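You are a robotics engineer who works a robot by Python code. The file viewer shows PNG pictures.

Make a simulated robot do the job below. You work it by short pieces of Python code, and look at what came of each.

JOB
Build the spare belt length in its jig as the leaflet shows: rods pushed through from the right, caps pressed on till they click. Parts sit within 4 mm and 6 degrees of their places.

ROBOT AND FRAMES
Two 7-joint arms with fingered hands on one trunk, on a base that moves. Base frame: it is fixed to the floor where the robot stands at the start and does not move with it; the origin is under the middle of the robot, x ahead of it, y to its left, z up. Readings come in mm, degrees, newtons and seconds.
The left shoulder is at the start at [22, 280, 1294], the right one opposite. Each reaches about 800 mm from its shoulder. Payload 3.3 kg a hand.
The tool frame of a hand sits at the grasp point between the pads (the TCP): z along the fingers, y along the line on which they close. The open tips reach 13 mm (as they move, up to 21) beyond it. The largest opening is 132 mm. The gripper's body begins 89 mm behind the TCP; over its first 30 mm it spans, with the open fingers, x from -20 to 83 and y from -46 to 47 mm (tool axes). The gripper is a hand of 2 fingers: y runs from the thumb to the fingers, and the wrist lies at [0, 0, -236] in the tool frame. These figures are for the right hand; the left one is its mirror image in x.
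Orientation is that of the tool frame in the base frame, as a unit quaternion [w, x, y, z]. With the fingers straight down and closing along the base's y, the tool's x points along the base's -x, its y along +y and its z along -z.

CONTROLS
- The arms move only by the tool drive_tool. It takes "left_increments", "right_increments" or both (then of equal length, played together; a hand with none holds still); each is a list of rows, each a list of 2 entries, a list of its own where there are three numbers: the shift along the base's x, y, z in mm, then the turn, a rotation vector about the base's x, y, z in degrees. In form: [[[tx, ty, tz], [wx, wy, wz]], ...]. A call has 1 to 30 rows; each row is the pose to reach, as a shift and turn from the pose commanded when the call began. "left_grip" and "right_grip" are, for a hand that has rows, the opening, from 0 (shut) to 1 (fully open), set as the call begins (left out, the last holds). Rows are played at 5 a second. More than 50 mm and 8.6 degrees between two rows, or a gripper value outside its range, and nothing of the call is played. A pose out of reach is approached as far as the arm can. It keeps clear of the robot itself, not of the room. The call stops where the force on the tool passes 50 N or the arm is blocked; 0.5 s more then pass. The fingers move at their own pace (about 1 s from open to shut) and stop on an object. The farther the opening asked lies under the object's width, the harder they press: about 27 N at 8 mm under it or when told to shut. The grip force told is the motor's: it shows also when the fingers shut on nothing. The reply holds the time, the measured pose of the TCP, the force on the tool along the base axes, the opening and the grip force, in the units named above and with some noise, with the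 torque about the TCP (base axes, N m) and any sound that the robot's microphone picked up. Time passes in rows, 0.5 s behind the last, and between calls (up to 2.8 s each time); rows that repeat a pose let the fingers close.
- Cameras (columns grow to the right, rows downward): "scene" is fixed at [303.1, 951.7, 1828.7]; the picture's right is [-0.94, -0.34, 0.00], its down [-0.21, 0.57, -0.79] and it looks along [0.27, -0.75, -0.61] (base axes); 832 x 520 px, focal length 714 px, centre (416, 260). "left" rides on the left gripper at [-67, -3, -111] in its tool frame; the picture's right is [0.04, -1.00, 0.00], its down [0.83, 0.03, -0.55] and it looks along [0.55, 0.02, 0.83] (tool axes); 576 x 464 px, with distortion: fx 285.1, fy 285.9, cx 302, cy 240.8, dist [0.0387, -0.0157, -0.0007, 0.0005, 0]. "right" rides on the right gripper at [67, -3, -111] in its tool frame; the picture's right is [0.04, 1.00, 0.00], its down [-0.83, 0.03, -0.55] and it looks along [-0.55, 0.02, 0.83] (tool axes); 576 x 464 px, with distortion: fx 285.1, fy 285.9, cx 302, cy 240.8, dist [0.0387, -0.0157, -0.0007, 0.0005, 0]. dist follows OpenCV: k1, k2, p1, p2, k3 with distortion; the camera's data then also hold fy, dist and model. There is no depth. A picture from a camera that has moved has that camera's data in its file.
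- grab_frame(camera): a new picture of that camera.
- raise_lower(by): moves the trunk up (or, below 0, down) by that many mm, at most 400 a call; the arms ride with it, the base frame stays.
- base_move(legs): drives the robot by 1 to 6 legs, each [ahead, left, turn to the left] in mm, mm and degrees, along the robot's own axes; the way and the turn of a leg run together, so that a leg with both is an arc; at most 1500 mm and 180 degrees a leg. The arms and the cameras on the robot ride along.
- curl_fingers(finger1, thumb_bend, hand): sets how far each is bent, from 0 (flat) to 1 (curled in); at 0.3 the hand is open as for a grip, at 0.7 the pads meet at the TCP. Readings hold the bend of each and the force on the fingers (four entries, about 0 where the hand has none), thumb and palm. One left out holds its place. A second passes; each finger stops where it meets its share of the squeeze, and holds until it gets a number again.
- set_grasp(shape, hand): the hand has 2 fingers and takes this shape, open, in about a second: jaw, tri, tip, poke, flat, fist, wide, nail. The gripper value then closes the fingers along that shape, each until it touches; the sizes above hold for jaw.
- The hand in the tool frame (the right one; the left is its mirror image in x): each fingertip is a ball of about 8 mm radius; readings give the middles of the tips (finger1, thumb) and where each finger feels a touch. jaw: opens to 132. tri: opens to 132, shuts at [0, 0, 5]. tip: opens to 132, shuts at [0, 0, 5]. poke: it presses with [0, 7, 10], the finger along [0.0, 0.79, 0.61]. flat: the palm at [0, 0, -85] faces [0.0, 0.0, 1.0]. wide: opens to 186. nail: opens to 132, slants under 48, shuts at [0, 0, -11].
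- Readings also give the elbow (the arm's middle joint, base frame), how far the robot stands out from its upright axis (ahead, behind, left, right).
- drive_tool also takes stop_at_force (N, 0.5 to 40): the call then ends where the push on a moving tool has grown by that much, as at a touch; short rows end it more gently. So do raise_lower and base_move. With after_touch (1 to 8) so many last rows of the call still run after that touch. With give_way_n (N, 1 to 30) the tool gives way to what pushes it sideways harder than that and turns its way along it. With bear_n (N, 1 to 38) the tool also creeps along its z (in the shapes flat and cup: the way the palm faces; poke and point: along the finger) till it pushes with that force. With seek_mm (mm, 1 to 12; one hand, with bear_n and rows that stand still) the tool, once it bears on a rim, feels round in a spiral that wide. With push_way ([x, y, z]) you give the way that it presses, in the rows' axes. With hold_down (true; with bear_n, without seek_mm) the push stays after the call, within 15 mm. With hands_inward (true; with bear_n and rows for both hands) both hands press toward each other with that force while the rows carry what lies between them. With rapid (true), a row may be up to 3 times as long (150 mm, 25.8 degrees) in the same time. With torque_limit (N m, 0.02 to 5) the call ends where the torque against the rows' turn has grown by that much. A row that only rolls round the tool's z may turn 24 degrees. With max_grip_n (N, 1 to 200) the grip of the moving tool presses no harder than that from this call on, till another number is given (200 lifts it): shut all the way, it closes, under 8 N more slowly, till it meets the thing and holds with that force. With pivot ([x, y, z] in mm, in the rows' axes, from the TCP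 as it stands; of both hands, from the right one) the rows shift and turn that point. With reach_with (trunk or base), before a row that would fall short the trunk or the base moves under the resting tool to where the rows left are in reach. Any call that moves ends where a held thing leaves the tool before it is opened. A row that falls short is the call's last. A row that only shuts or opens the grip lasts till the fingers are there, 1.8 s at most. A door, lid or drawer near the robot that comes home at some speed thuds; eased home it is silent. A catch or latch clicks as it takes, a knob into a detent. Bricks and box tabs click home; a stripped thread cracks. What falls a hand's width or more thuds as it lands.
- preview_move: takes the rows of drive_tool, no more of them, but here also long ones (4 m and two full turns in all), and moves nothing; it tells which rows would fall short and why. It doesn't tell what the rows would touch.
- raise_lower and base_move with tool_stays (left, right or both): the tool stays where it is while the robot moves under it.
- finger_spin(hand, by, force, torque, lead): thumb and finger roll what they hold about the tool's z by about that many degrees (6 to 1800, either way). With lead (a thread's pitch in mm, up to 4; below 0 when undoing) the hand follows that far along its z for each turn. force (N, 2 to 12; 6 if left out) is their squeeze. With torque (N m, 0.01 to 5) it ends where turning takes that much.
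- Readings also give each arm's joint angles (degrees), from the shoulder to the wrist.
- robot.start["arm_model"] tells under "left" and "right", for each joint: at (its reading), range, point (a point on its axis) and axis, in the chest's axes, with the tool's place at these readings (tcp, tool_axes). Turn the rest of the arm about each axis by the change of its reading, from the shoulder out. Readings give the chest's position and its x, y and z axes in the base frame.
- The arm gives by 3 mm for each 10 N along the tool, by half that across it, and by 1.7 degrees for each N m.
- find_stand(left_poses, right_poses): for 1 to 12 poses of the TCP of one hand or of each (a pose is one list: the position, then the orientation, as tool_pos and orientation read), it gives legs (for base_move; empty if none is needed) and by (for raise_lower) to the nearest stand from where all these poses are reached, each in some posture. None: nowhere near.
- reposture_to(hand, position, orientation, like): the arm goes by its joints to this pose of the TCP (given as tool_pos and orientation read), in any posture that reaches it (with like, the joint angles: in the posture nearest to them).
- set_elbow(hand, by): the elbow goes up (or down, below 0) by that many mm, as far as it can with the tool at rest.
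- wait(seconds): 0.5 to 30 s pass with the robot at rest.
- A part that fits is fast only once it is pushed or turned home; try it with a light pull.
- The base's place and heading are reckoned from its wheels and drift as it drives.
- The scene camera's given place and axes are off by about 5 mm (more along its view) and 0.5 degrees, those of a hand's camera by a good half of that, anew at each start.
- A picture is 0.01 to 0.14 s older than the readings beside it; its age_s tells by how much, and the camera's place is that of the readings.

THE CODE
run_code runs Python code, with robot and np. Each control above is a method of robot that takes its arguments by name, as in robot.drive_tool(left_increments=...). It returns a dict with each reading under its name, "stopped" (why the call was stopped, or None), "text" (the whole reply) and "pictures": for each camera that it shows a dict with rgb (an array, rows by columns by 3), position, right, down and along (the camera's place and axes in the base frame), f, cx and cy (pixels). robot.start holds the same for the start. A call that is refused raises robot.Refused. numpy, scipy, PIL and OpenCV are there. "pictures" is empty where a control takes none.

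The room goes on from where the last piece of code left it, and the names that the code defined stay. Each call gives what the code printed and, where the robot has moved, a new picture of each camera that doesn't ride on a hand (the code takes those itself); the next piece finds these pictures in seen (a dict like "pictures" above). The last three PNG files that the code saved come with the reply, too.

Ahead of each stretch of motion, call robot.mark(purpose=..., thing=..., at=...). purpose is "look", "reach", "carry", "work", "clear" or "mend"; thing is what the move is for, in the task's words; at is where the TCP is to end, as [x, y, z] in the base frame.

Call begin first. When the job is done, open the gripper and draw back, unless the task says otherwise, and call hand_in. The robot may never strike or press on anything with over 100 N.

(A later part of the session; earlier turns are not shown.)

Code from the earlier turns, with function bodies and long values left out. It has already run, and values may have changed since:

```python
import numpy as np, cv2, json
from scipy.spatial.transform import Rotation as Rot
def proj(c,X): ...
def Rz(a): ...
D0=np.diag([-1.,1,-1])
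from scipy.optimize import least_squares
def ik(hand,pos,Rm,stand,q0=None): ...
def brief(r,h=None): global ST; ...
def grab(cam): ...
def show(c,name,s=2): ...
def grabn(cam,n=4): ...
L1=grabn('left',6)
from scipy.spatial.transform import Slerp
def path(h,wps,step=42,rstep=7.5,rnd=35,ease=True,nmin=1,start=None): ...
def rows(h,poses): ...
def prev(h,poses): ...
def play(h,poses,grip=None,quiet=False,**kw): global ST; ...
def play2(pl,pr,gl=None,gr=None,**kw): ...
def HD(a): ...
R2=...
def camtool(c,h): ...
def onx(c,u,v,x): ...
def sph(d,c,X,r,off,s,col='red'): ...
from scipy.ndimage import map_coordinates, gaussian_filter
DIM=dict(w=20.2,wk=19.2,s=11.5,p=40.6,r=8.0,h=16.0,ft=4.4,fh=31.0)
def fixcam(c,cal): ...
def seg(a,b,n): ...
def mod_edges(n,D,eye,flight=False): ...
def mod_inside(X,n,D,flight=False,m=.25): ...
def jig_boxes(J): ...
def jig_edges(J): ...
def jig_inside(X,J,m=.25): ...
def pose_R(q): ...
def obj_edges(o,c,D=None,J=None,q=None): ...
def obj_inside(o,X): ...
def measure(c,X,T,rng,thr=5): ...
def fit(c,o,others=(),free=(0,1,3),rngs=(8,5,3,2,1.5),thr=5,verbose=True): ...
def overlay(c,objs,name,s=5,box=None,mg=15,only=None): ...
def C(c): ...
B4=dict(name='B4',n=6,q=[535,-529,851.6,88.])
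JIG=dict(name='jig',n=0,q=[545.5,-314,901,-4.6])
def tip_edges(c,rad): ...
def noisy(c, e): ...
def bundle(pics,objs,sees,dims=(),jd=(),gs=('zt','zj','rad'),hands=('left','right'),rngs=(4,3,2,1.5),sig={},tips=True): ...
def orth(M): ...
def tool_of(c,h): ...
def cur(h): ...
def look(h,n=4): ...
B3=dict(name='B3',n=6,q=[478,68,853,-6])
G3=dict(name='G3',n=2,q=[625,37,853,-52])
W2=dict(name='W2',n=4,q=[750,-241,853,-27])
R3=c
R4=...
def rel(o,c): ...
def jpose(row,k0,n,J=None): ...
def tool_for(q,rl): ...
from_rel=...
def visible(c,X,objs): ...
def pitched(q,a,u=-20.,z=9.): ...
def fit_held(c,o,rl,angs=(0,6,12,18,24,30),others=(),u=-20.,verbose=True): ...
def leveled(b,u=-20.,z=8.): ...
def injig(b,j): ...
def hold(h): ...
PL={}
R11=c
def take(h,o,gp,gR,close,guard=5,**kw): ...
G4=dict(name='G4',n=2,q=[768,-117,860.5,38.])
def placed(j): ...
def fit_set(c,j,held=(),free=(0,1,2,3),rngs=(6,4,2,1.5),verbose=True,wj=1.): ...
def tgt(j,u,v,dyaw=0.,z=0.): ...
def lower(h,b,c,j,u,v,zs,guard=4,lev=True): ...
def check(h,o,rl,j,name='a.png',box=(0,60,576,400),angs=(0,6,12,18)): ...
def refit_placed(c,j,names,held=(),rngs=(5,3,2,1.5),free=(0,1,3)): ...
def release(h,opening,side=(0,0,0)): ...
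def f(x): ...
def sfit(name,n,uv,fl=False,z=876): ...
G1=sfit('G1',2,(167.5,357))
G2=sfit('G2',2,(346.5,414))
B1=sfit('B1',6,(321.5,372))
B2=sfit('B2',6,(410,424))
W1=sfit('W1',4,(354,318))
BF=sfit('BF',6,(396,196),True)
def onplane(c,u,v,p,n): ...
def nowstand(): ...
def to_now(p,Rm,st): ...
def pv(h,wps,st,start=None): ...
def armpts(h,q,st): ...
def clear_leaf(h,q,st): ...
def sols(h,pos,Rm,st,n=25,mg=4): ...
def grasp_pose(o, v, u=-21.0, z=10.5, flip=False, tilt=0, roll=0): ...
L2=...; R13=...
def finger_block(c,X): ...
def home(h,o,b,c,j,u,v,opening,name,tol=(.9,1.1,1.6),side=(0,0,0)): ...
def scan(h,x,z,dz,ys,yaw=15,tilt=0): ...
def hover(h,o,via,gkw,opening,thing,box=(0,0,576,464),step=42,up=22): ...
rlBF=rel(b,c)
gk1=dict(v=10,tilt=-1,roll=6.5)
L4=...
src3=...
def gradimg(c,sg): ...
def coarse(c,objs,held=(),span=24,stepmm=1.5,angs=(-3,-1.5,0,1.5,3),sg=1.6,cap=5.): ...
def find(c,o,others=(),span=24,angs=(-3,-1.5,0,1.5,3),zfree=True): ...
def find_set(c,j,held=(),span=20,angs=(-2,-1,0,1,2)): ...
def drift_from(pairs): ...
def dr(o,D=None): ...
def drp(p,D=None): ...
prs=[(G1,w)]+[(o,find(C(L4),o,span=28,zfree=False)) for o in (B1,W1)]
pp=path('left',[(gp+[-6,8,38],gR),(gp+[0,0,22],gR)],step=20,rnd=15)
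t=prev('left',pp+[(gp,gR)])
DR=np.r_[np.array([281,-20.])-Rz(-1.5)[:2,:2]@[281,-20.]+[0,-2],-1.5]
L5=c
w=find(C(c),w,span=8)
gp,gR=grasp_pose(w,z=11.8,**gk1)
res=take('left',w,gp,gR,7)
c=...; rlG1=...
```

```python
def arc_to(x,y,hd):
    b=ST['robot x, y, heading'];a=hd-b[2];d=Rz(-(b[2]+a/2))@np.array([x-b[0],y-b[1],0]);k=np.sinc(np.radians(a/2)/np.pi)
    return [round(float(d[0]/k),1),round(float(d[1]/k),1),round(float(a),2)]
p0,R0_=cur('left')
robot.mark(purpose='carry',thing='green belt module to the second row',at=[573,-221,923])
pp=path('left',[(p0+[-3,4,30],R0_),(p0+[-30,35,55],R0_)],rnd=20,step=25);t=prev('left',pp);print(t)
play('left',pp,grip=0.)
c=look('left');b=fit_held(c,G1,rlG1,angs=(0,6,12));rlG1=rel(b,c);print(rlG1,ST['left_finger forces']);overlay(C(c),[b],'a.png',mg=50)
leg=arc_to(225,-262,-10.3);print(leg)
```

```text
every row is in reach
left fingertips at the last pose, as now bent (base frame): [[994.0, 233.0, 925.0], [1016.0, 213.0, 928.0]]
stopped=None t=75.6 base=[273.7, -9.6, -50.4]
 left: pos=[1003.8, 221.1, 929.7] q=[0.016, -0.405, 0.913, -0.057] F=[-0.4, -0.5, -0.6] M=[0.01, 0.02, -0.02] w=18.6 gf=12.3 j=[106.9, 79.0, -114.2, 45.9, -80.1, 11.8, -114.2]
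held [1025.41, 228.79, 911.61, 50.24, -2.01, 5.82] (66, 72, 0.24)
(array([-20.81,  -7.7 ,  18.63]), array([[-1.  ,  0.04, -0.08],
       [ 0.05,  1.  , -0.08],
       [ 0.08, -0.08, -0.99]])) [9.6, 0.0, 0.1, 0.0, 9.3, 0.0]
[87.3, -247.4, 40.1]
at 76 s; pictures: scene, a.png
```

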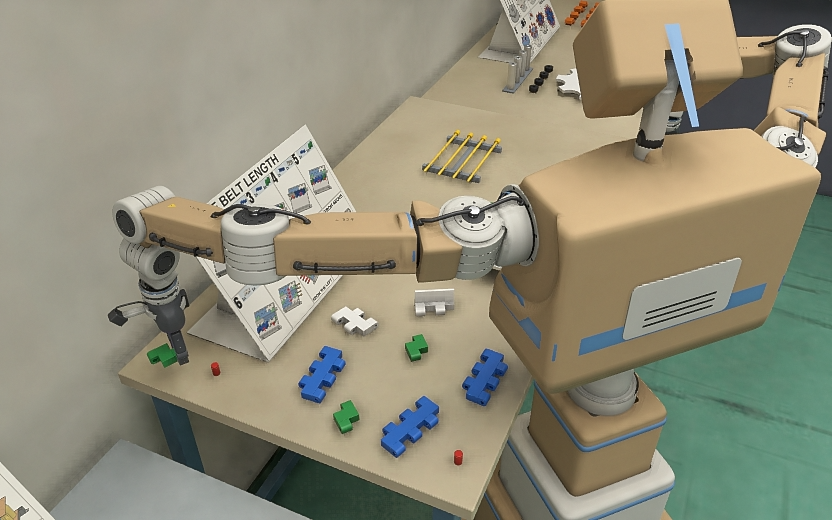

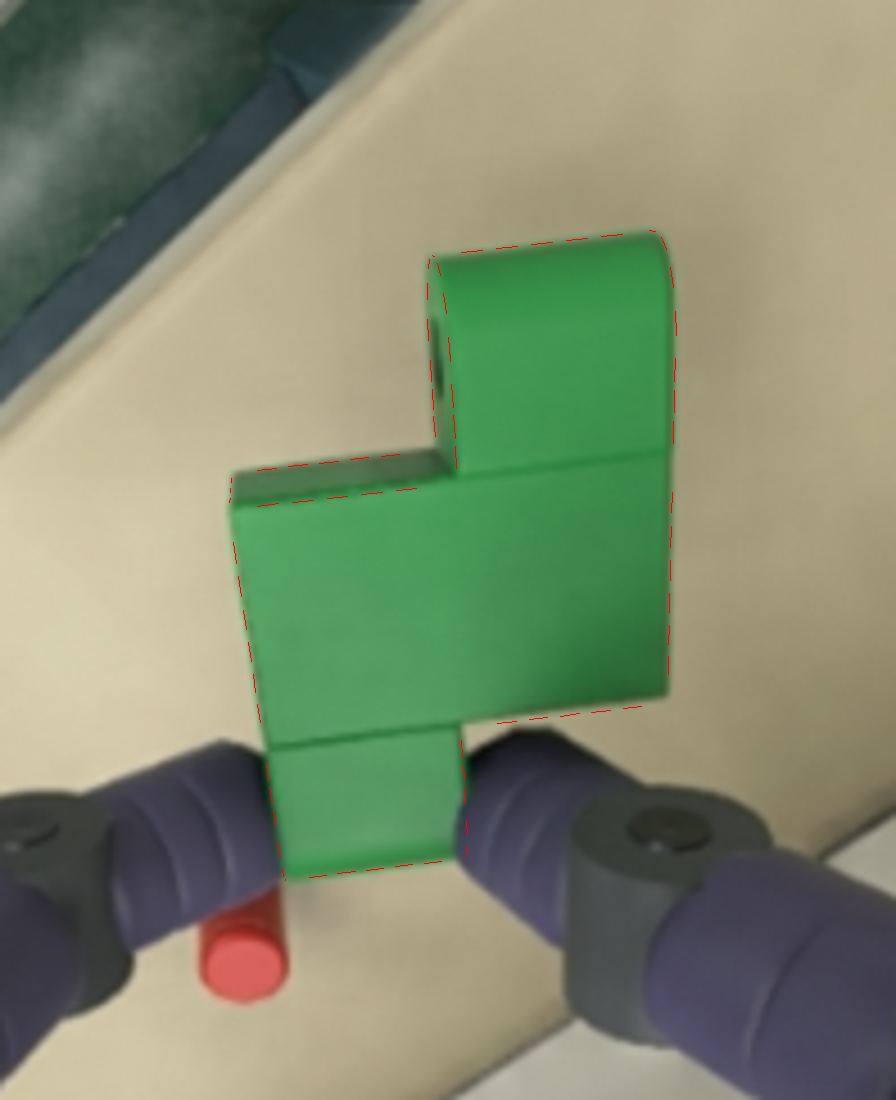

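```python
r=robot.base_move(legs=[leg]);brief(r)
c=look('left');b=fit_held(c,G1,rlG1,angs=(0,6,12));rlG1=rel(b,c);L6=c;show(c,'a.png')
c=look('right');b=fit_held(c,BF,rlBF);rlBF=rel(b,c);R16=c;show(c,'b.png')
```

```text
stopped=None t=78.3 base=[230.1, -273.6, -8.5]
 left: pos=[615.4, 384.4, 930.5] q=[0.034, -0.704, 0.708, -0.047] F=[-0.8, -0.9, 0.2] M=[-0.01, -0.02, 0.08] w=18.3 gf=11.9 j=[106.8, 78.9, -114.3, 45.7, -80.1, 11.9, -114.2]
 right: pos=[575.5, -687.5, 974.1] q=[0.062, 0.076, 0.995, -0.007] F=[0.0, -0.5, 0.2] M=[0.0, 0.02, 0.0] w=91.0 gf=20.3 j=[117.4, 50.4, -119.3, 107.7, -73.0, 7.0, 55.4]
held [624.89, 405.24, 911.7, 91.13, -0.42, 8.91] (76, 82, 0.25)
held [594.78, -703.15, 951.23, -8.65, -0.7, 8.12] (124, 125, 0.29)
at 78 s; pictures: scene, a.png, b.png
```

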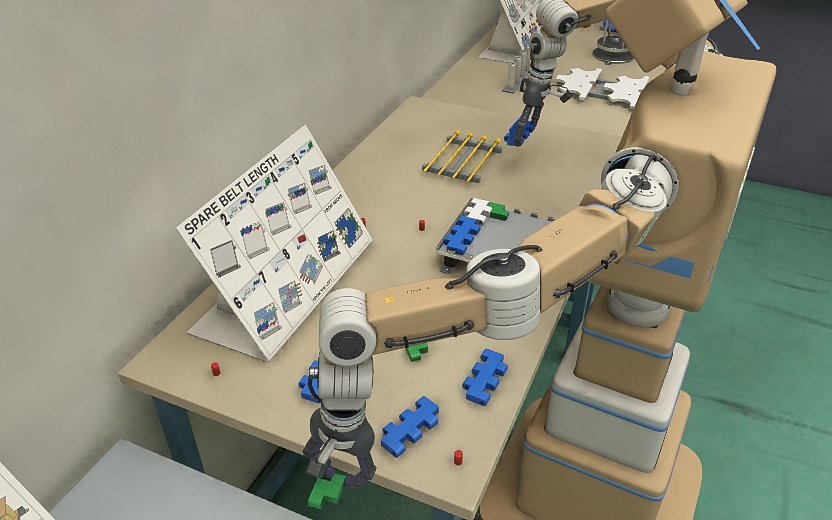

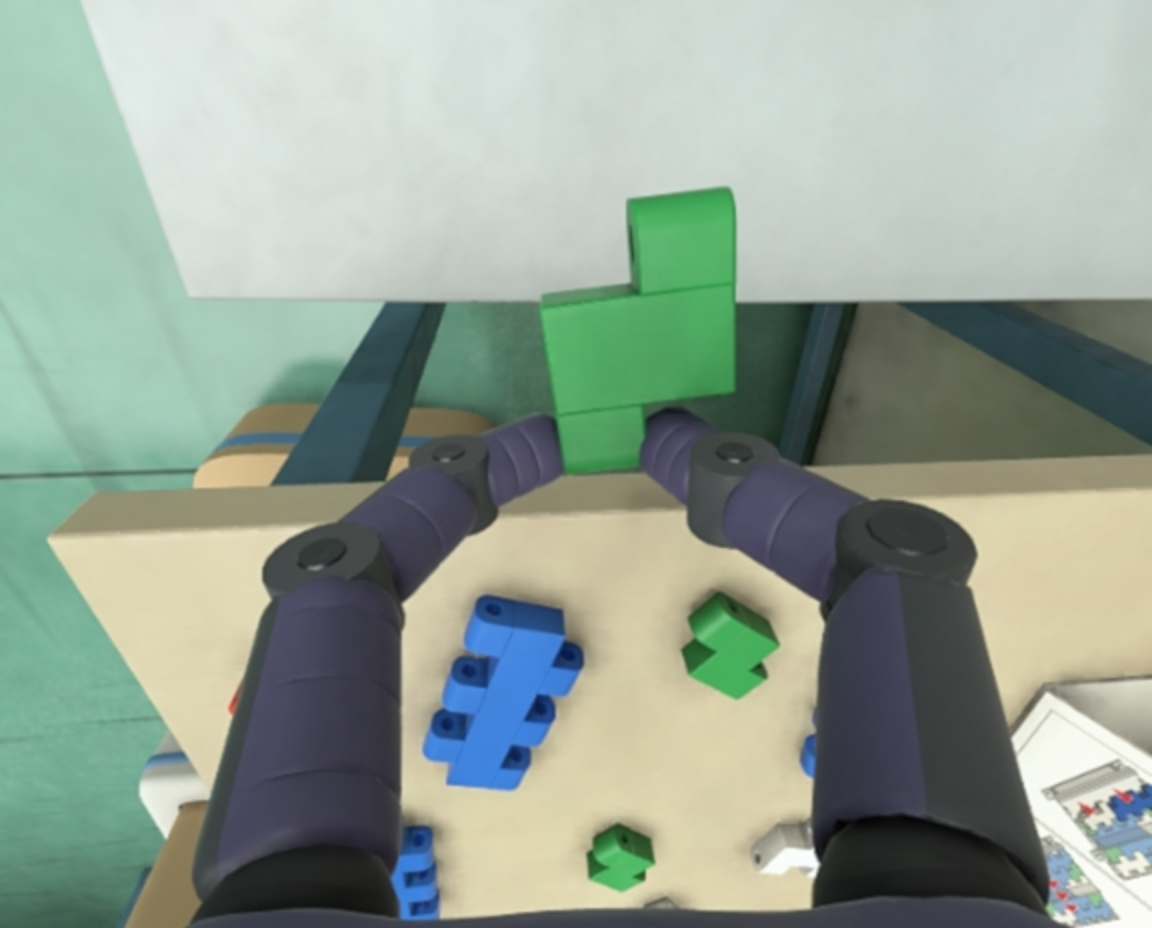

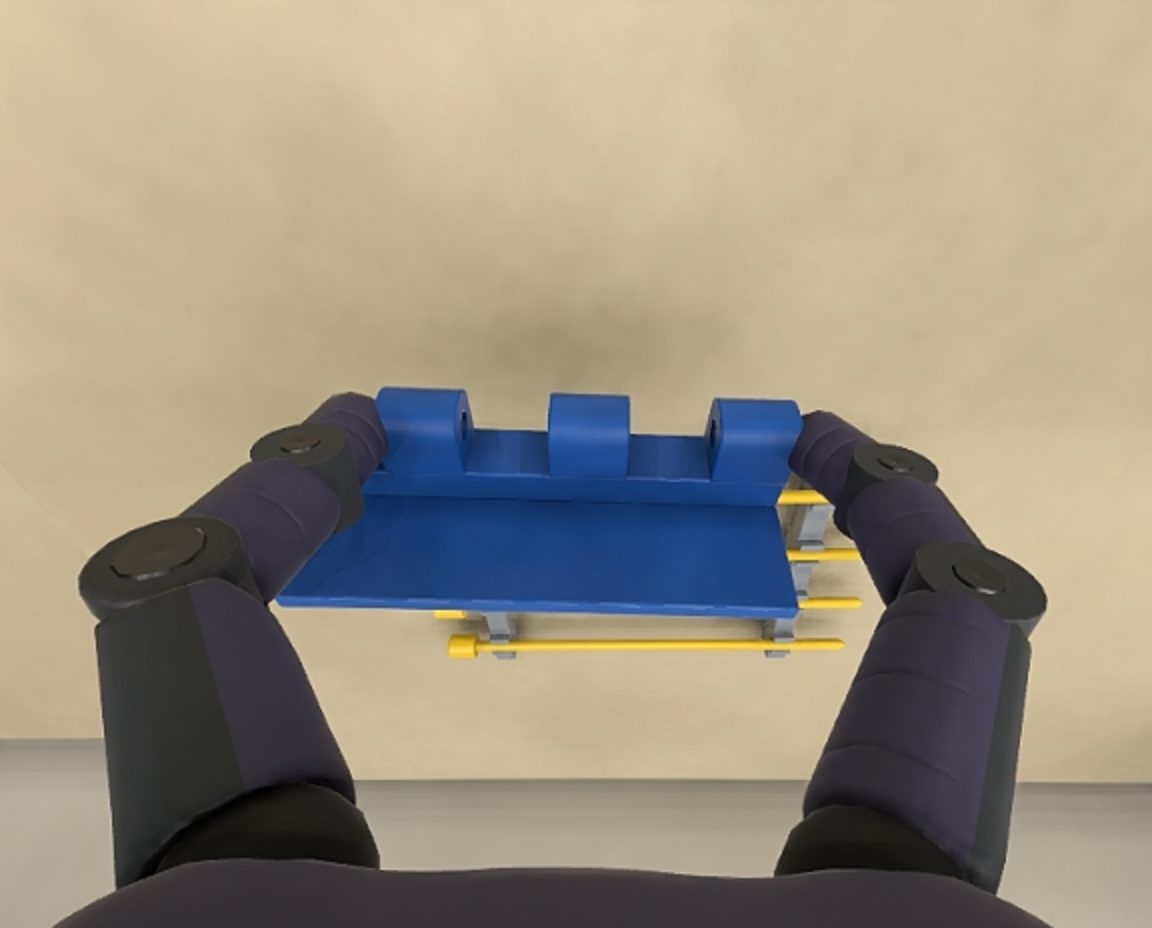

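```python
prs=[(o,find(C(L6),o,span=26,zfree=False)) for o in (B2,G2,G3)]
overlay(C(L6),[b_ for a_,b_ in prs],'a.png')
DR=drift_from(prs);print(DR,[b_['q']-dr(a_)['q'] for a_,b_ in prs])
jn=dr(JIG);print(jn['q'])
c=L6;b=dict(G1,q=from_rel(rlG1,c));tp,tR=tool_for(tgt(jn,39,80.8),rel(leveled(b),c));print(tp,Rot.from_matrix(tR@D0.T).as_euler('ZXY',degrees=True))
p0,R0_=cur('left');sl=Slerp([0,1],Rot.from_matrix([R0_,tR]))
pp=path('left',[(np.array([650,120,965.]),sl(.45).as_matrix()),(tp+[5,25,52],sl(.97).as_matrix()),(tp+[0,0,36],tR)],rnd=40,step=44,rstep=8)+[(tp+[0,0,28],tR)]
print(len(pp),prev('left',pp+[(tp,tR)]))
```

```text
B2 [564.26, 213.17, 860.0, -24.62] edges/vis/med (159, 159, 0.23)
G2 [674.69, 231.31, 860.0, -43.22] edges/vis/med (81, 82, 0.22)
G3 [615.18, 32.33, 860.0, -52.43] edges/vis/med (27, 28, 0.16)
[-9.26  1.2  -0.31] [array([ 0.12,  0.38,  0.  , -0.1 ]), array([ 0.04,  0.69,  0.  , -0.21]), array([-0.16, -1.06,  0.  ,  0.35])]
[ 535.57 -312.32  909.4    -4.96]
[ 560.93 -223.06  925.58] [-6.43 -6.08  1.03]
17 every row is in reach
left fingertips at the last pose, as now bent (base frame): [[563.0, -208.0, 919.0], [559.0, -238.0, 923.0]]
at 78 s; pictures: scene, a.png
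```

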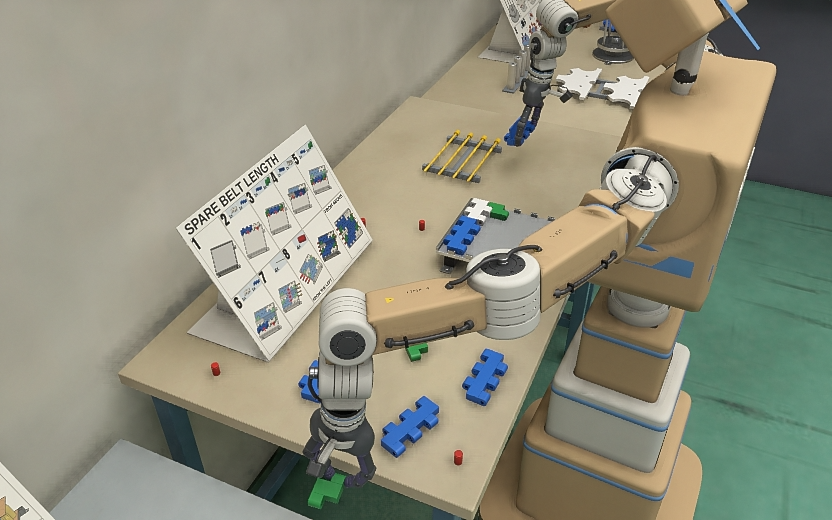

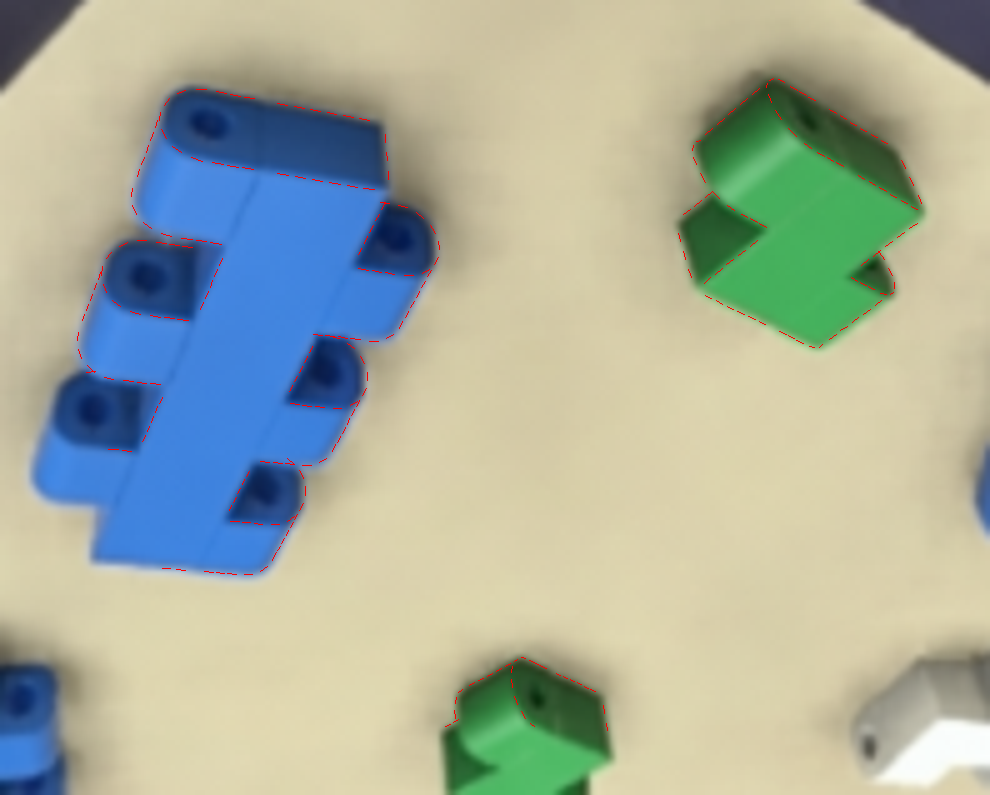

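```python
robot.mark(purpose='carry',thing='green belt module to the second row',at=tp.tolist())
play('left',pp)
c=look('left');b=fit_held(c,G1,rlG1,angs=(0,4,8,-4));rl=rel(b,c)
j=find_set(C(c),jn,[b],span=10);print('in jig',injig(leveled(b),j));overlay(C(c),[b,j]+placed(j),'a.png',box=(0,0,576,464));L7=c
```

```text
stopped=None t=82.9 base=[230.1, -273.4, -8.5]
 left: pos=[562.3, -221.6, 954.4] q=[-0.013, 0.057, 0.997, -0.052] F=[0.7, 0.6, -0.6] M=[-0.04, 0.02, 0.0] w=17.9 gf=12.4 j=[108.2, 15.0, -106.9, 114.8, -65.5, 9.7, -78.0]
held [578.21, -233.96, 932.78, -6.72, 1.1, 15.0] (71, 79, 0.28)
set [539.3, -311.58, 908.23, -4.8] ([(144, 147), (106, 115), (26, 26), (16, 16)], 0.45)
in jig [35.02 80.42 29.45 -1.92  1.1   0.  ]
at 83 s; pictures: scene, a.png
```

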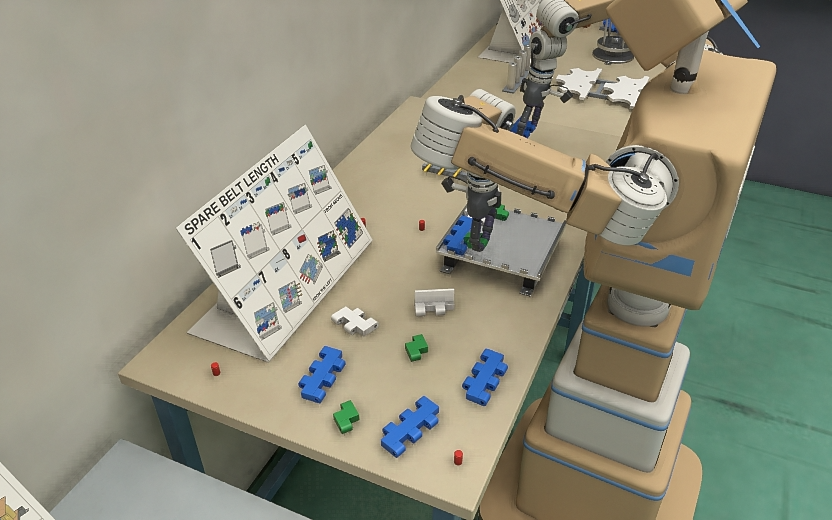

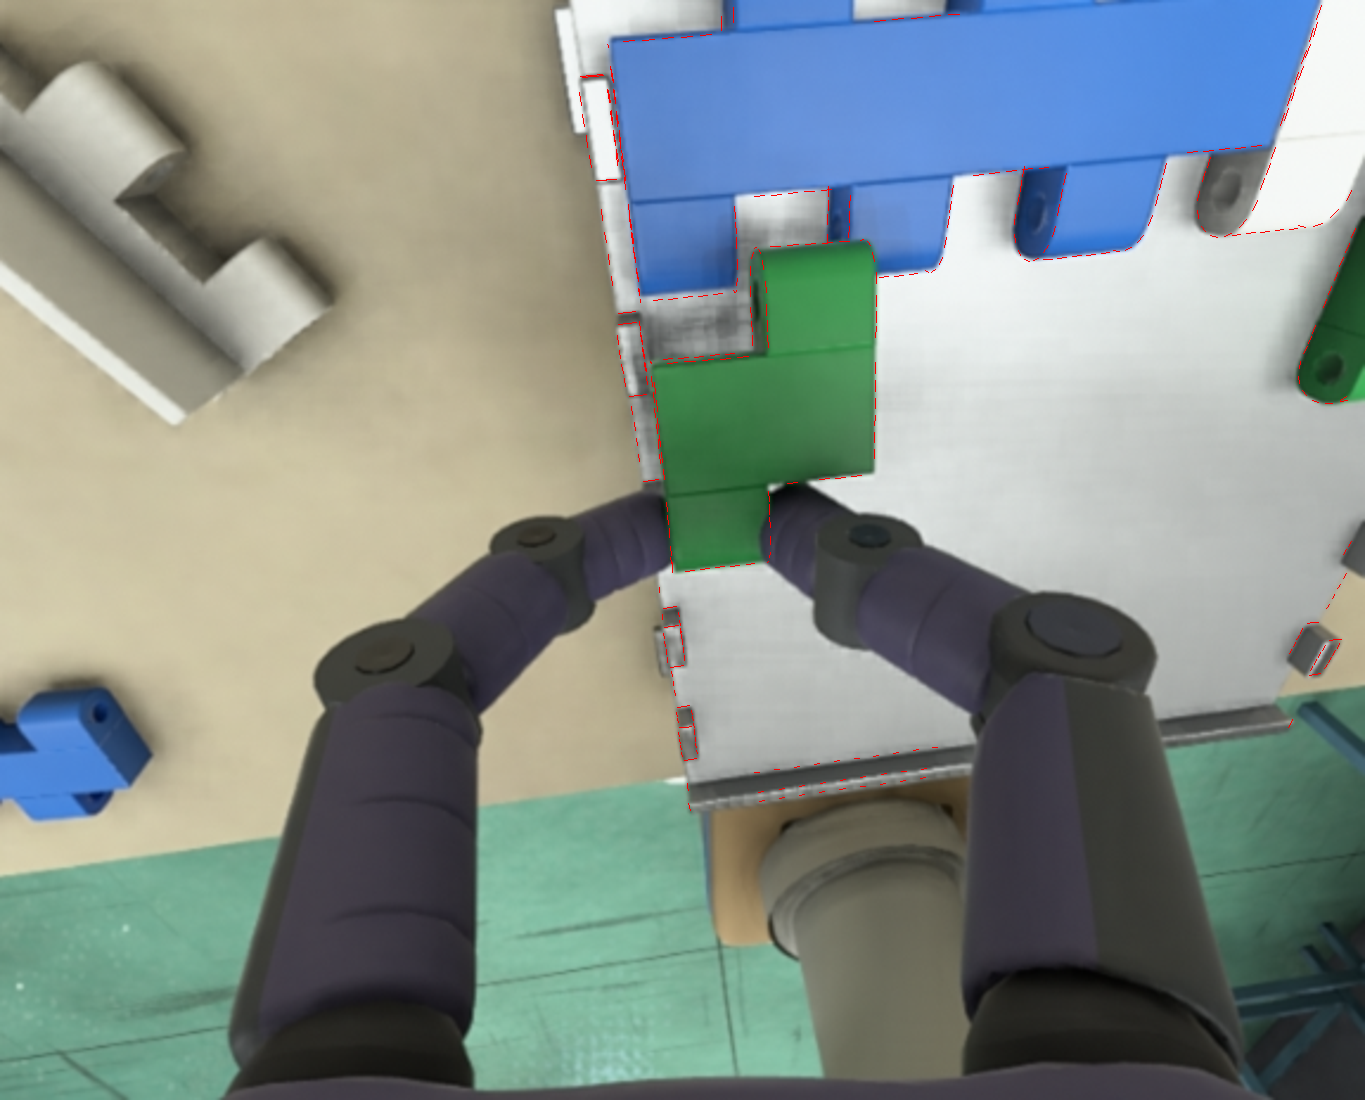

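```python
b['q'][4]=.4
r=lower('left',b,c,j,38.8,80.3,(27,22,16,10,5,2))
b,c,j,rl=check('left',G1,rl,j,angs=(-12,-6,0,-18),box=(100,0,500,330))
```

```text
step [  3.33  -1.02 -29.53]
stopped=None t=84.5 base=[230.1, -273.4, -8.5]
 left: pos=[565.5, -222.5, 925.3] q=[-0.012, 0.04, 0.998, -0.057] F=[-1.0, -0.1, -0.1] M=[0.05, 0.0, 0.0] w=17.8 gf=12.4 j=[104.1, 14.5, -109.1, 113.0, -63.9, 5.1, -78.0]
held [582.33, -236.3, 910.94, -4.14, -3.57, 4.15] (65, 68, 0.28)
set [538.59, -312.02, 910.81, -4.83] ([(131, 132), (104, 113), (8, 9), (0, 0)], 0.5)
in jig [37.84 79.23  1.56  0.68 -3.57  0.  ] pitch 4.2
at 85 s; pictures: scene, a.png
```

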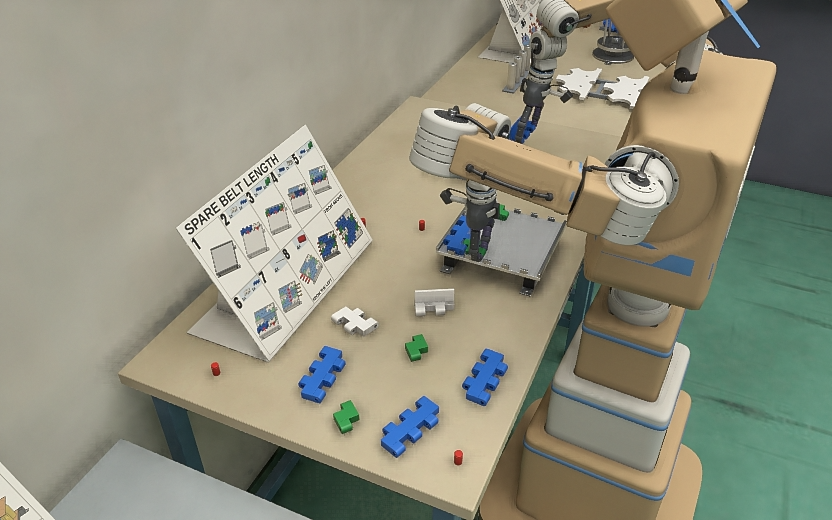

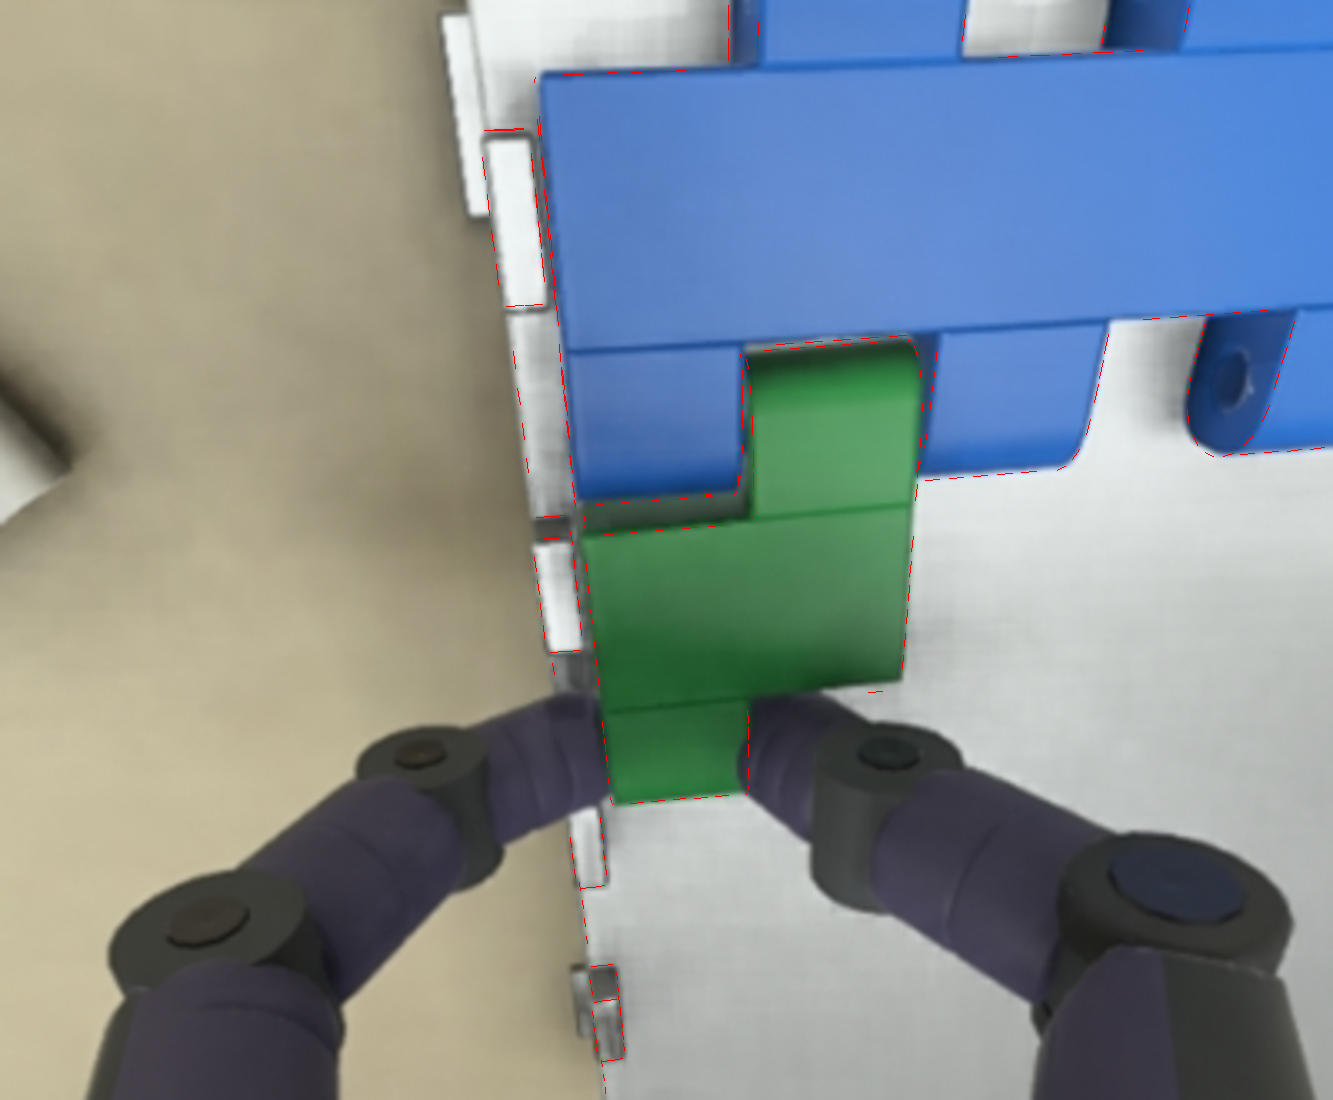

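```python
L8=c
src4=r'''
def mod_edges(n,D,eye,flight=False):
    w,wk,s,h,Lk,rc=[D[k] for k in('w','wk','s','h','Lk','rc')];Lh=(n-1)*w/2+wk/2;E=[];uc=Lk-rc
    a=np.radians([15,45,75]);pu=np.r_[uc+rc*np.cos(a),uc+rc*np.cos(a),Lk];pz=np.r_[h-rc+rc*np.sin(a),rc-rc*np.sin(a),h/2]
    tu=np.r_[-np.sin(a),np.sin(a),0];tz=np.r_[np.cos(a),np.cos(a),1]
    cont={}
    for sg in(-1,1):
        eu=eye[0]*sg;best=None
        for zc in(rc,h-rc):
            du=eu-uc;dz=eye[2]-zc;aa=np.arctan2(dz,du)-np.arccos(rc/np.hypot(du,dz))
            if best is None or (zc>rc and aa>0):best=(sg*(uc+rc*np.cos(aa)),zc+rc*np.sin(aa))
        cont[sg]=best
    for k in range(n):
        sg=-1 if k%2==0 else 1;v=((n-1)/2-k)*w
        for z in(h,0): E.append(seg((-sg*s,v-wk/2,z),(-sg*s,v+wk/2,z),5))
        for e in(-1,1):
            ve=v+e*wk/2
            for z in(h,0):E.append(seg((sg*s,ve,z),(sg*uc,ve,z),3))
            E.append((np.stack([sg*pu,np.full(7,ve),pz],1),np.stack([sg*tu,0*tu,tz],1)))
        q=cont[sg];E.append(seg((q[0],v-wk/2,q[1]),(q[0],v+wk/2,q[1]),5))
    for e in(-1,1):
        for z in(h,0):E.append(seg((-s,e*Lh,z),(s,e*Lh,z),6))
        E.append(seg((e*s,e*Lh,0),(e*s,e*Lh,h),3))
    if flight:
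        t=D['ft']/2;H=h+D['fh']
        for e in(-1,1):
            E.append(seg((e*t,-Lh,H),(e*t,Lh,H),3*n));E.append(seg((-t,e*Lh,H),(t,e*Lh,H),2))
            for f in(-1,1):E.append(seg((f*t,e*Lh,h),(f*t,e*Lh,H),5))
    return np.vstack([e[0] for e in E]),np.vstack([e[1] for e in E])
def mod_inside(X,n,D,flight=False,m=.25):
    w,wk,s,h,Lk,rc=[D[k] for k in('w','wk','s','h','Lk','rc')];Lh=(n-1)*w/2+wk/2
    u,v,z=X[...,0],X[...,1],X[...,2]
    zin=(z>m)&(z<h-m);ins=(abs(u)<s-m)&(abs(v)<Lh-m)&zin
    k=np.round((n-1)/2-v/w);vk=((n-1)/2-k)*w;sg=np.where(k%2==0,-1,1);uu=u*sg
    ins|=(k>=0)&(k<n)&(abs(v-vk)<wk/2-m)&(uu>0)&(np.hypot(np.maximum(uu-(Lk-rc),0),np.maximum(abs(z-h/2)-(h/2-rc),0))<rc-m)
    if flight: ins|=(abs(u)<D['ft']/2-m)&(abs(v)<Lh-m)&(z>m)&(z<h+D['fh']-m)
    return ins
'''
exec(src4)
DIM.update(Lk=28.2,rc=6.5,h=15.9)
def contrast(c,m,nr):
    g=sum(c['sm'])/3;a=map_coordinates(g,[(m+2.5*nr)[:,1],(m+2.5*nr)[:,0]],order=1);b_=map_coordinates(g,[(m-2.5*nr)[:,1],(m-2.5*nr)[:,0]],order=1)
    return (a-b_)/(a+b_+1)
w4=find(C(L4),dr(G1,np.array([-5,3,-1.4])),span=10);w5=find(C(L5),w4,span=6)
cases=[(R2,dict(B4,q=np.array([533.3,-521.2,859.3,87.7]))),(R3,dict(B4,q=np.array([581.2,-567.56,859.2,84.2]))),(R4,dict(B4,q=np.array([582.5,-566.4,860.6,84.3]))),(R11,dict(W2,q=np.array([748.6,-238.4,860.6,-28.3]))),(R11,dict(G4,q=np.array([771.2,-114.1,860.5,36]))),(R13,dict(G4,q=np.array([770.1,-114.3,860.1,35.9]))),
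       (L4,w4),(L5,w5),(L6,dict(prs[0][1])),(L6,dict(prs[1][1])),(L1,dict(B3)),(L1,dict(G3)),(L2,dict(B1)),(L2,dict(G2))]
for cc,o in cases: o['q']=np.array(o['q'][:4],float);fit(C(cc),o,free=(0,1,2,3),rngs=(3,2),verbose=False)
keys=('wk','s','h','Lk','rc');xb=np.zeros(2)
for it in range(3):
    M=[]
    for cc,o in cases:
        c_=C(cc);X,T=obj_edges(o,c_);vis=visible(c_,X,[o]);m,nr,ok,w_=measure(c_,X,T,2.);ok&=vis;M.append((c_,o,m[ok],nr[ok],ok,w_[ok],contrast(c_,m[ok],nr[ok]),int(cc['hand']=='left')))
    def f(x):
        D=dict(DIM);D.update(zip(keys,x[:5]));D['rc']=min(D['rc'],D['h']/2);r=[]
        for i,(c_,o,m,nr,ok,w_,ct,il) in enumerate(M):
            q=x[7+4*i:11+4*i];X=obj_edges(o,c_,D=D,q=q)[0][ok];r.append((((proj(c_,X)-m)*nr).sum(1)-x[5+il]*ct)*w_);r.append([(q[2]-860)*.3])
        return np.concatenate(r)
    s=least_squares(f,np.r_[[DIM[k] for k in keys],xb,np.concatenate([o['q'] for cc,o in cases])],loss='cauchy',f_scale=.35,max_nfev=10)
    DIM.update(zip(keys,s.x[:5]));xb=s.x[5:7]
    for i,(cc,o) in enumerate(cases):o['q']=s.x[7+4*i:11+4*i]
    print({k:round(DIM[k],2) for k in keys},xb,np.median(abs(s.fun)))
print([round(o['q'][2],1) for cc,o in cases])
overlay(C(L4),[cases[6][1]],'a.png',s=8);overlay(C(L6),[cases[8][1]],'b.png',s=8)
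```

```text
G1 [1056.36, 196.54, 857.14, 47.68] edges/vis/med (83, 86, 0.17)
G1 [1056.8, 197.21, 859.04, 47.56] edges/vis/med (83, 86, 0.21)
{'wk': np.float64(18.88), 's': np.float64(11.23), 'h': np.float64(15.61), 'Lk': np.float64(27.66), 'rc': np.float64(5.54)} [-0.32  0.24] 0.1771050923743695
{'wk': np.float64(18.88), 's': np.float64(11.24), 'h': np.float64(15.6), 'Lk': np.float64(27.64), 'rc': np.float64(5.5)} [-0.37  0.24] 0.17560758383075661
{'wk': np.float64(18.89), 's': np.float64(11.24), 'h': np.float64(15.6), 'Lk': np.float64(27.64), 'rc': np.float64(5.5)} [-0.35  0.24] 0.17443289147929206
[np.float64(860.0), np.float64(859.4), np.float64(860.5), np.float64(860.9), np.float64(860.9), np.float64(859.9), np.float64(858.7), np.float64(860.4), np.float64(861.1), np.float64(860.6), np.float64(859.5), np.float64(861.4), np.float64(859.4), np.float64(859.4)]
at 85 s; pictures: a.png, b.png
```

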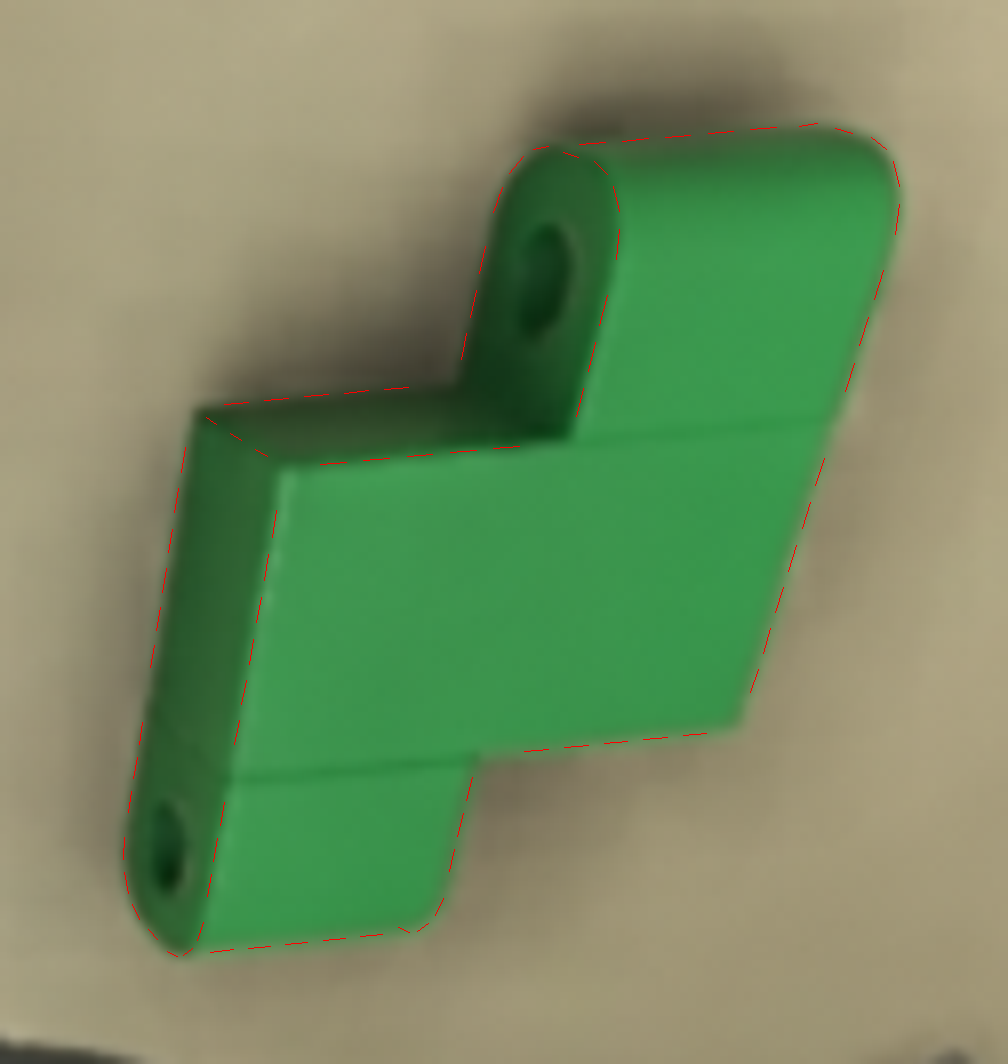

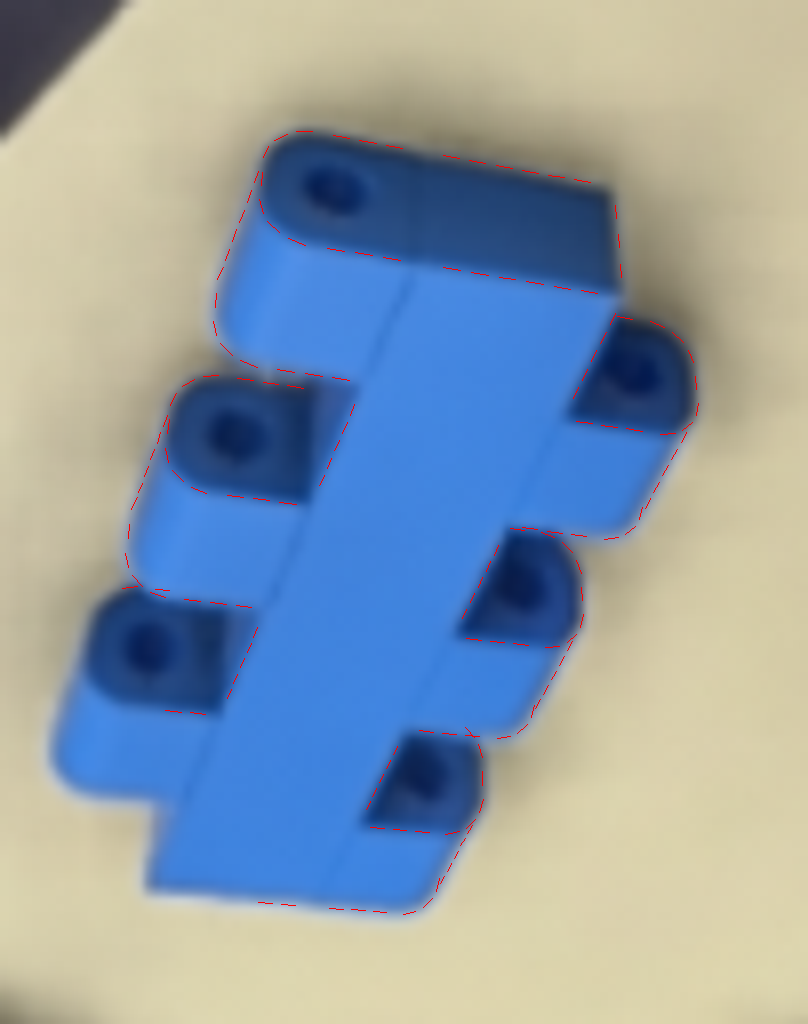

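```python
DIM.update(Lk=27.7,rc=5.6,h=15.7,s=11.25,wk=18.9)
c=L8;j=fit_set(C(c),j,[b]);print(injig(placed(j)[0],j));refit_placed(C(c),j,['B4'],held=[b])
b=fit_held(c,G1,rel(b,c),angs=(0,),others=[]);print(injig(leveled(b),j),b['q'][5])
b2=dict(b);b2['q']=b['q'].copy();b2['q'][4]=0;fit(C(c),b2,free=(0,1,2,3,5),rngs=(4,3,2));print(injig(leveled(b2),j),b2['q'][5])
overlay(C(c),[b,j]+placed(j),'a.png',box=(220,70,420,270),s=7)
```

```text
set [538.54, -311.96, 910.8, -4.84] ([(131, 132), (104, 113), (8, 9), (0, 0)], 0.48)
[79.5  40.54  0.   -0.36]
B4 in jig [79.57 40.41  0.   -0.67] (105, 113, 0.25)
held [582.88, -236.49, 911.43, -3.0, -4.9, 3.62] (67, 71, 0.25)
[38.36 79.06  1.88  1.83 -4.9   0.  ] 3.6241169350789586
G1 [583.06, -235.5, 911.36, -3.95, 0.0, 3.29] edges/vis/med (69, 79, 0.32)
[38.41 79.95  1.7   0.89  0.    0.  ] 3.2942669068056607
at 85 s; pictures: a.png
```

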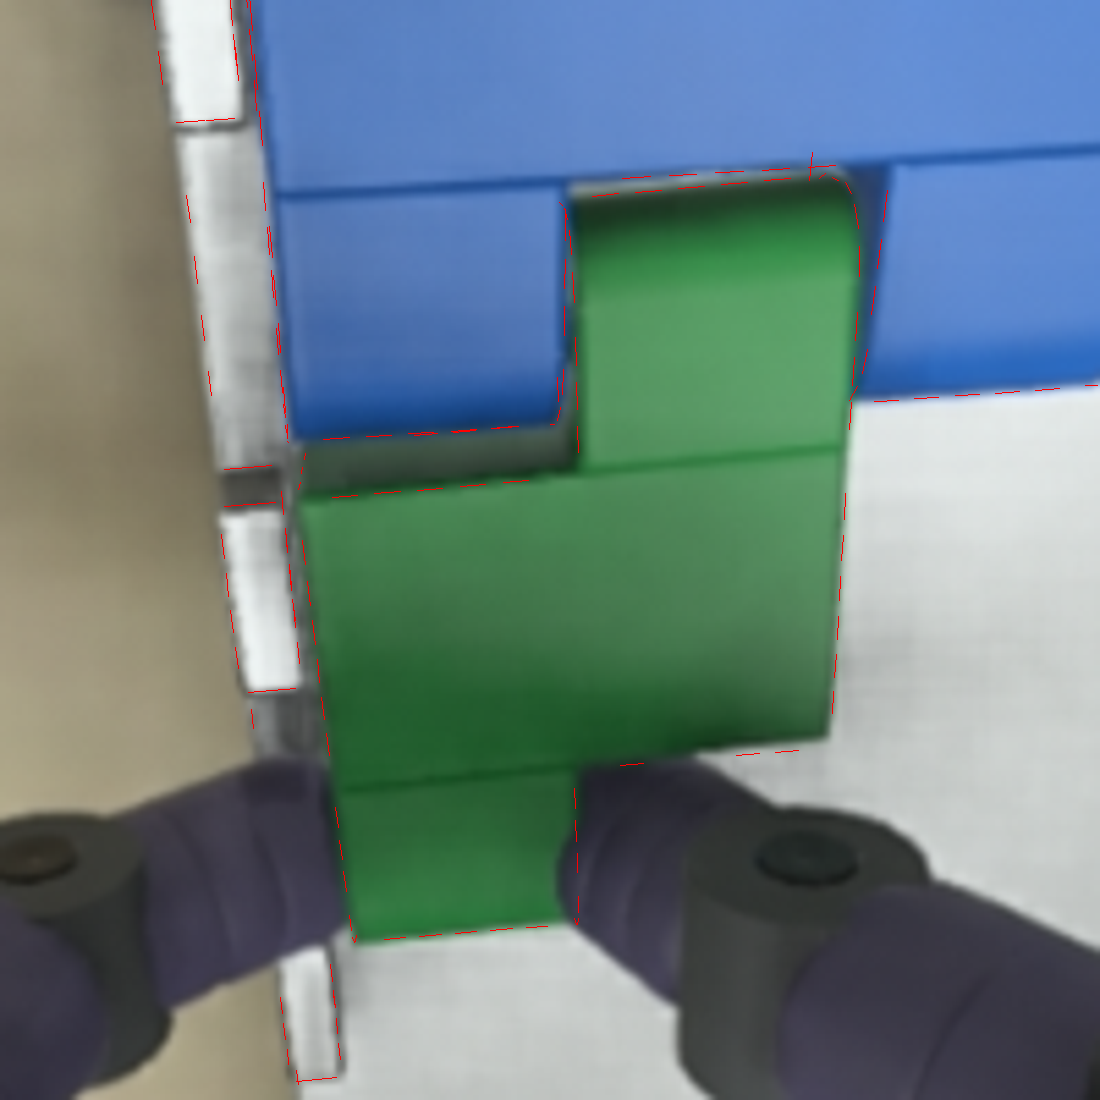

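```python
def fit_held(c,o,rl,angs=(0,6,12,18,24,30),others=(),u=-20.,verbose=True,roll=None):
    best=None
    for a in angs:
        b=dict(o);b['q']=pitched(from_rel(rl,c),a,u);b['fit']=(0,1,9);fr=(0,1,2,3,4,5)
        if roll is not None:b['q'][4]=roll;fr=(0,1,2,3,5)
        fit(C(c),b,(),free=fr,rngs=(6,4,2,1.5),verbose=False)
        sc=b['fit'][0]/b['fit'][1]-.2*b['fit'][2]
        if best is None or sc>best[0]:best=(sc,b)
        if sc>.89:break
    b=best[1]
    if verbose:print('held',np.round(b['q'],2).tolist(),b['fit'])
    return b
def check(h,o,rl,j,name='a.png',box=(0,60,576,400),angs=(0,6,12,18),roll=None):
    c=look(h);b=fit_held(c,o,rl,angs=angs,roll=roll);j=fit_set(C(c),j,[b]);print('in jig',injig(leveled(b),j),'pitch',round(b['q'][5],1))
    overlay(C(c),[b,j]+placed(j),name,box=box);return b,c,j,rel(b,c)
def finish(h,o,b,j,opening,name,side=(0,0,0),box=(0,0,576,400)):
    d=injig(leveled(b),j);release(h,opening,side)
    c=look(h);PL[name]=dict(name=name,n=o['n'],fl=o.get('fl',False),uv=d[[0,1,3]]);j=fit_set(C(c),j);refit_placed(C(c),j,list(PL));j=fit_set(C(c),j,rngs=(2,1.5));overlay(C(c),[j]+placed(j),'a.png',box=box);return c,j
b=b2;r=lower('left',b,c,j,40.1,80.5,(.6,-.4))
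b,c,j,rl=check('left',G1,rel(b,c),j,angs=(0,-3),box=(200,50,440,290),name='b.png',roll=0.);d=injig(leveled(b),j)
if abs(d[0]-40)<1 and abs(d[1]-80.4)<1.1 and d[2]<1.8: c,j=finish('left',G1,b,j,28,'G1')
```

```text
step [ 1.92  0.7  -1.7 ]
stopped=None t=85.2 base=[230.1, -273.4, -8.5]
 left: pos=[566.5, -222.4, 923.6] q=[-0.012, 0.046, 0.997, -0.056] F=[-0.8, 0.2, 2.0] M=[0.03, -0.02, -0.04] w=17.8 gf=11.7 j=[104.0, 14.6, -109.4, 112.4, -63.8, 5.3, -79.5]
held [585.29, -233.96, 909.31, -5.39, 0.0, 1.67] (65, 77, 0.25)
set [539.43, -310.94, 909.62, -4.71] ([(126, 128), (109, 115), (3, 7), (0, 0)], 0.38)
in jig [39.62 80.49  0.28 -0.68  0.    0.  ] pitch 1.7
stopped=None t=86.4 base=[230.1, -273.4, -8.5]
 left: pos=[566.5, -222.5, 923.3] q=[-0.012, 0.046, 0.997, -0.056] F=[-0.2, -0.6, 2.4] M=[0.02, 0.04, 0.01] w=26.9 gf=0.1 j=[104.0, 14.5, -109.4, 112.4, -63.8, 5.3, -79.4]
[2.6, 0.0, 0.1, 0.0, 0.1, 0.0]
stopped=None t=87.8 base=[230.1, -273.4, -8.5]
 left: pos=[566.5, -224.2, 953.0] q=[-0.012, 0.046, 0.997, -0.056] F=[-1.0, 1.0, 0.3] M=[0.0, 0.0, 0.02] w=28.1 gf=0.1 j=[107.6, 15.0, -106.5, 113.6, -65.8, 9.5, -77.9]
set [539.87, -312.67, 910.21, -4.79] ([(164, 169), (126, 132), (31, 35), (21, 24), (73, 76)], 0.52)
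B4 in jig [79.69 40.34  0.   -0.52] (127, 132, 0.25)
W2 in jig [ 78.81 -58.61   0.    -0.31] (39, 40, 0.15)
G4 in jig [ 38.4  -78.53   0.     0.07] (26, 26, 0.11)
G1 in jig [39.91 80.24  0.   -0.46] (78, 80, 0.31)
set [539.88, -312.56, 910.39, -4.75] ([(165, 169), (125, 130), (39, 40), (26, 26), (74, 76)], 0.35)
at 88 s; pictures: scene, b.png, a.png
```

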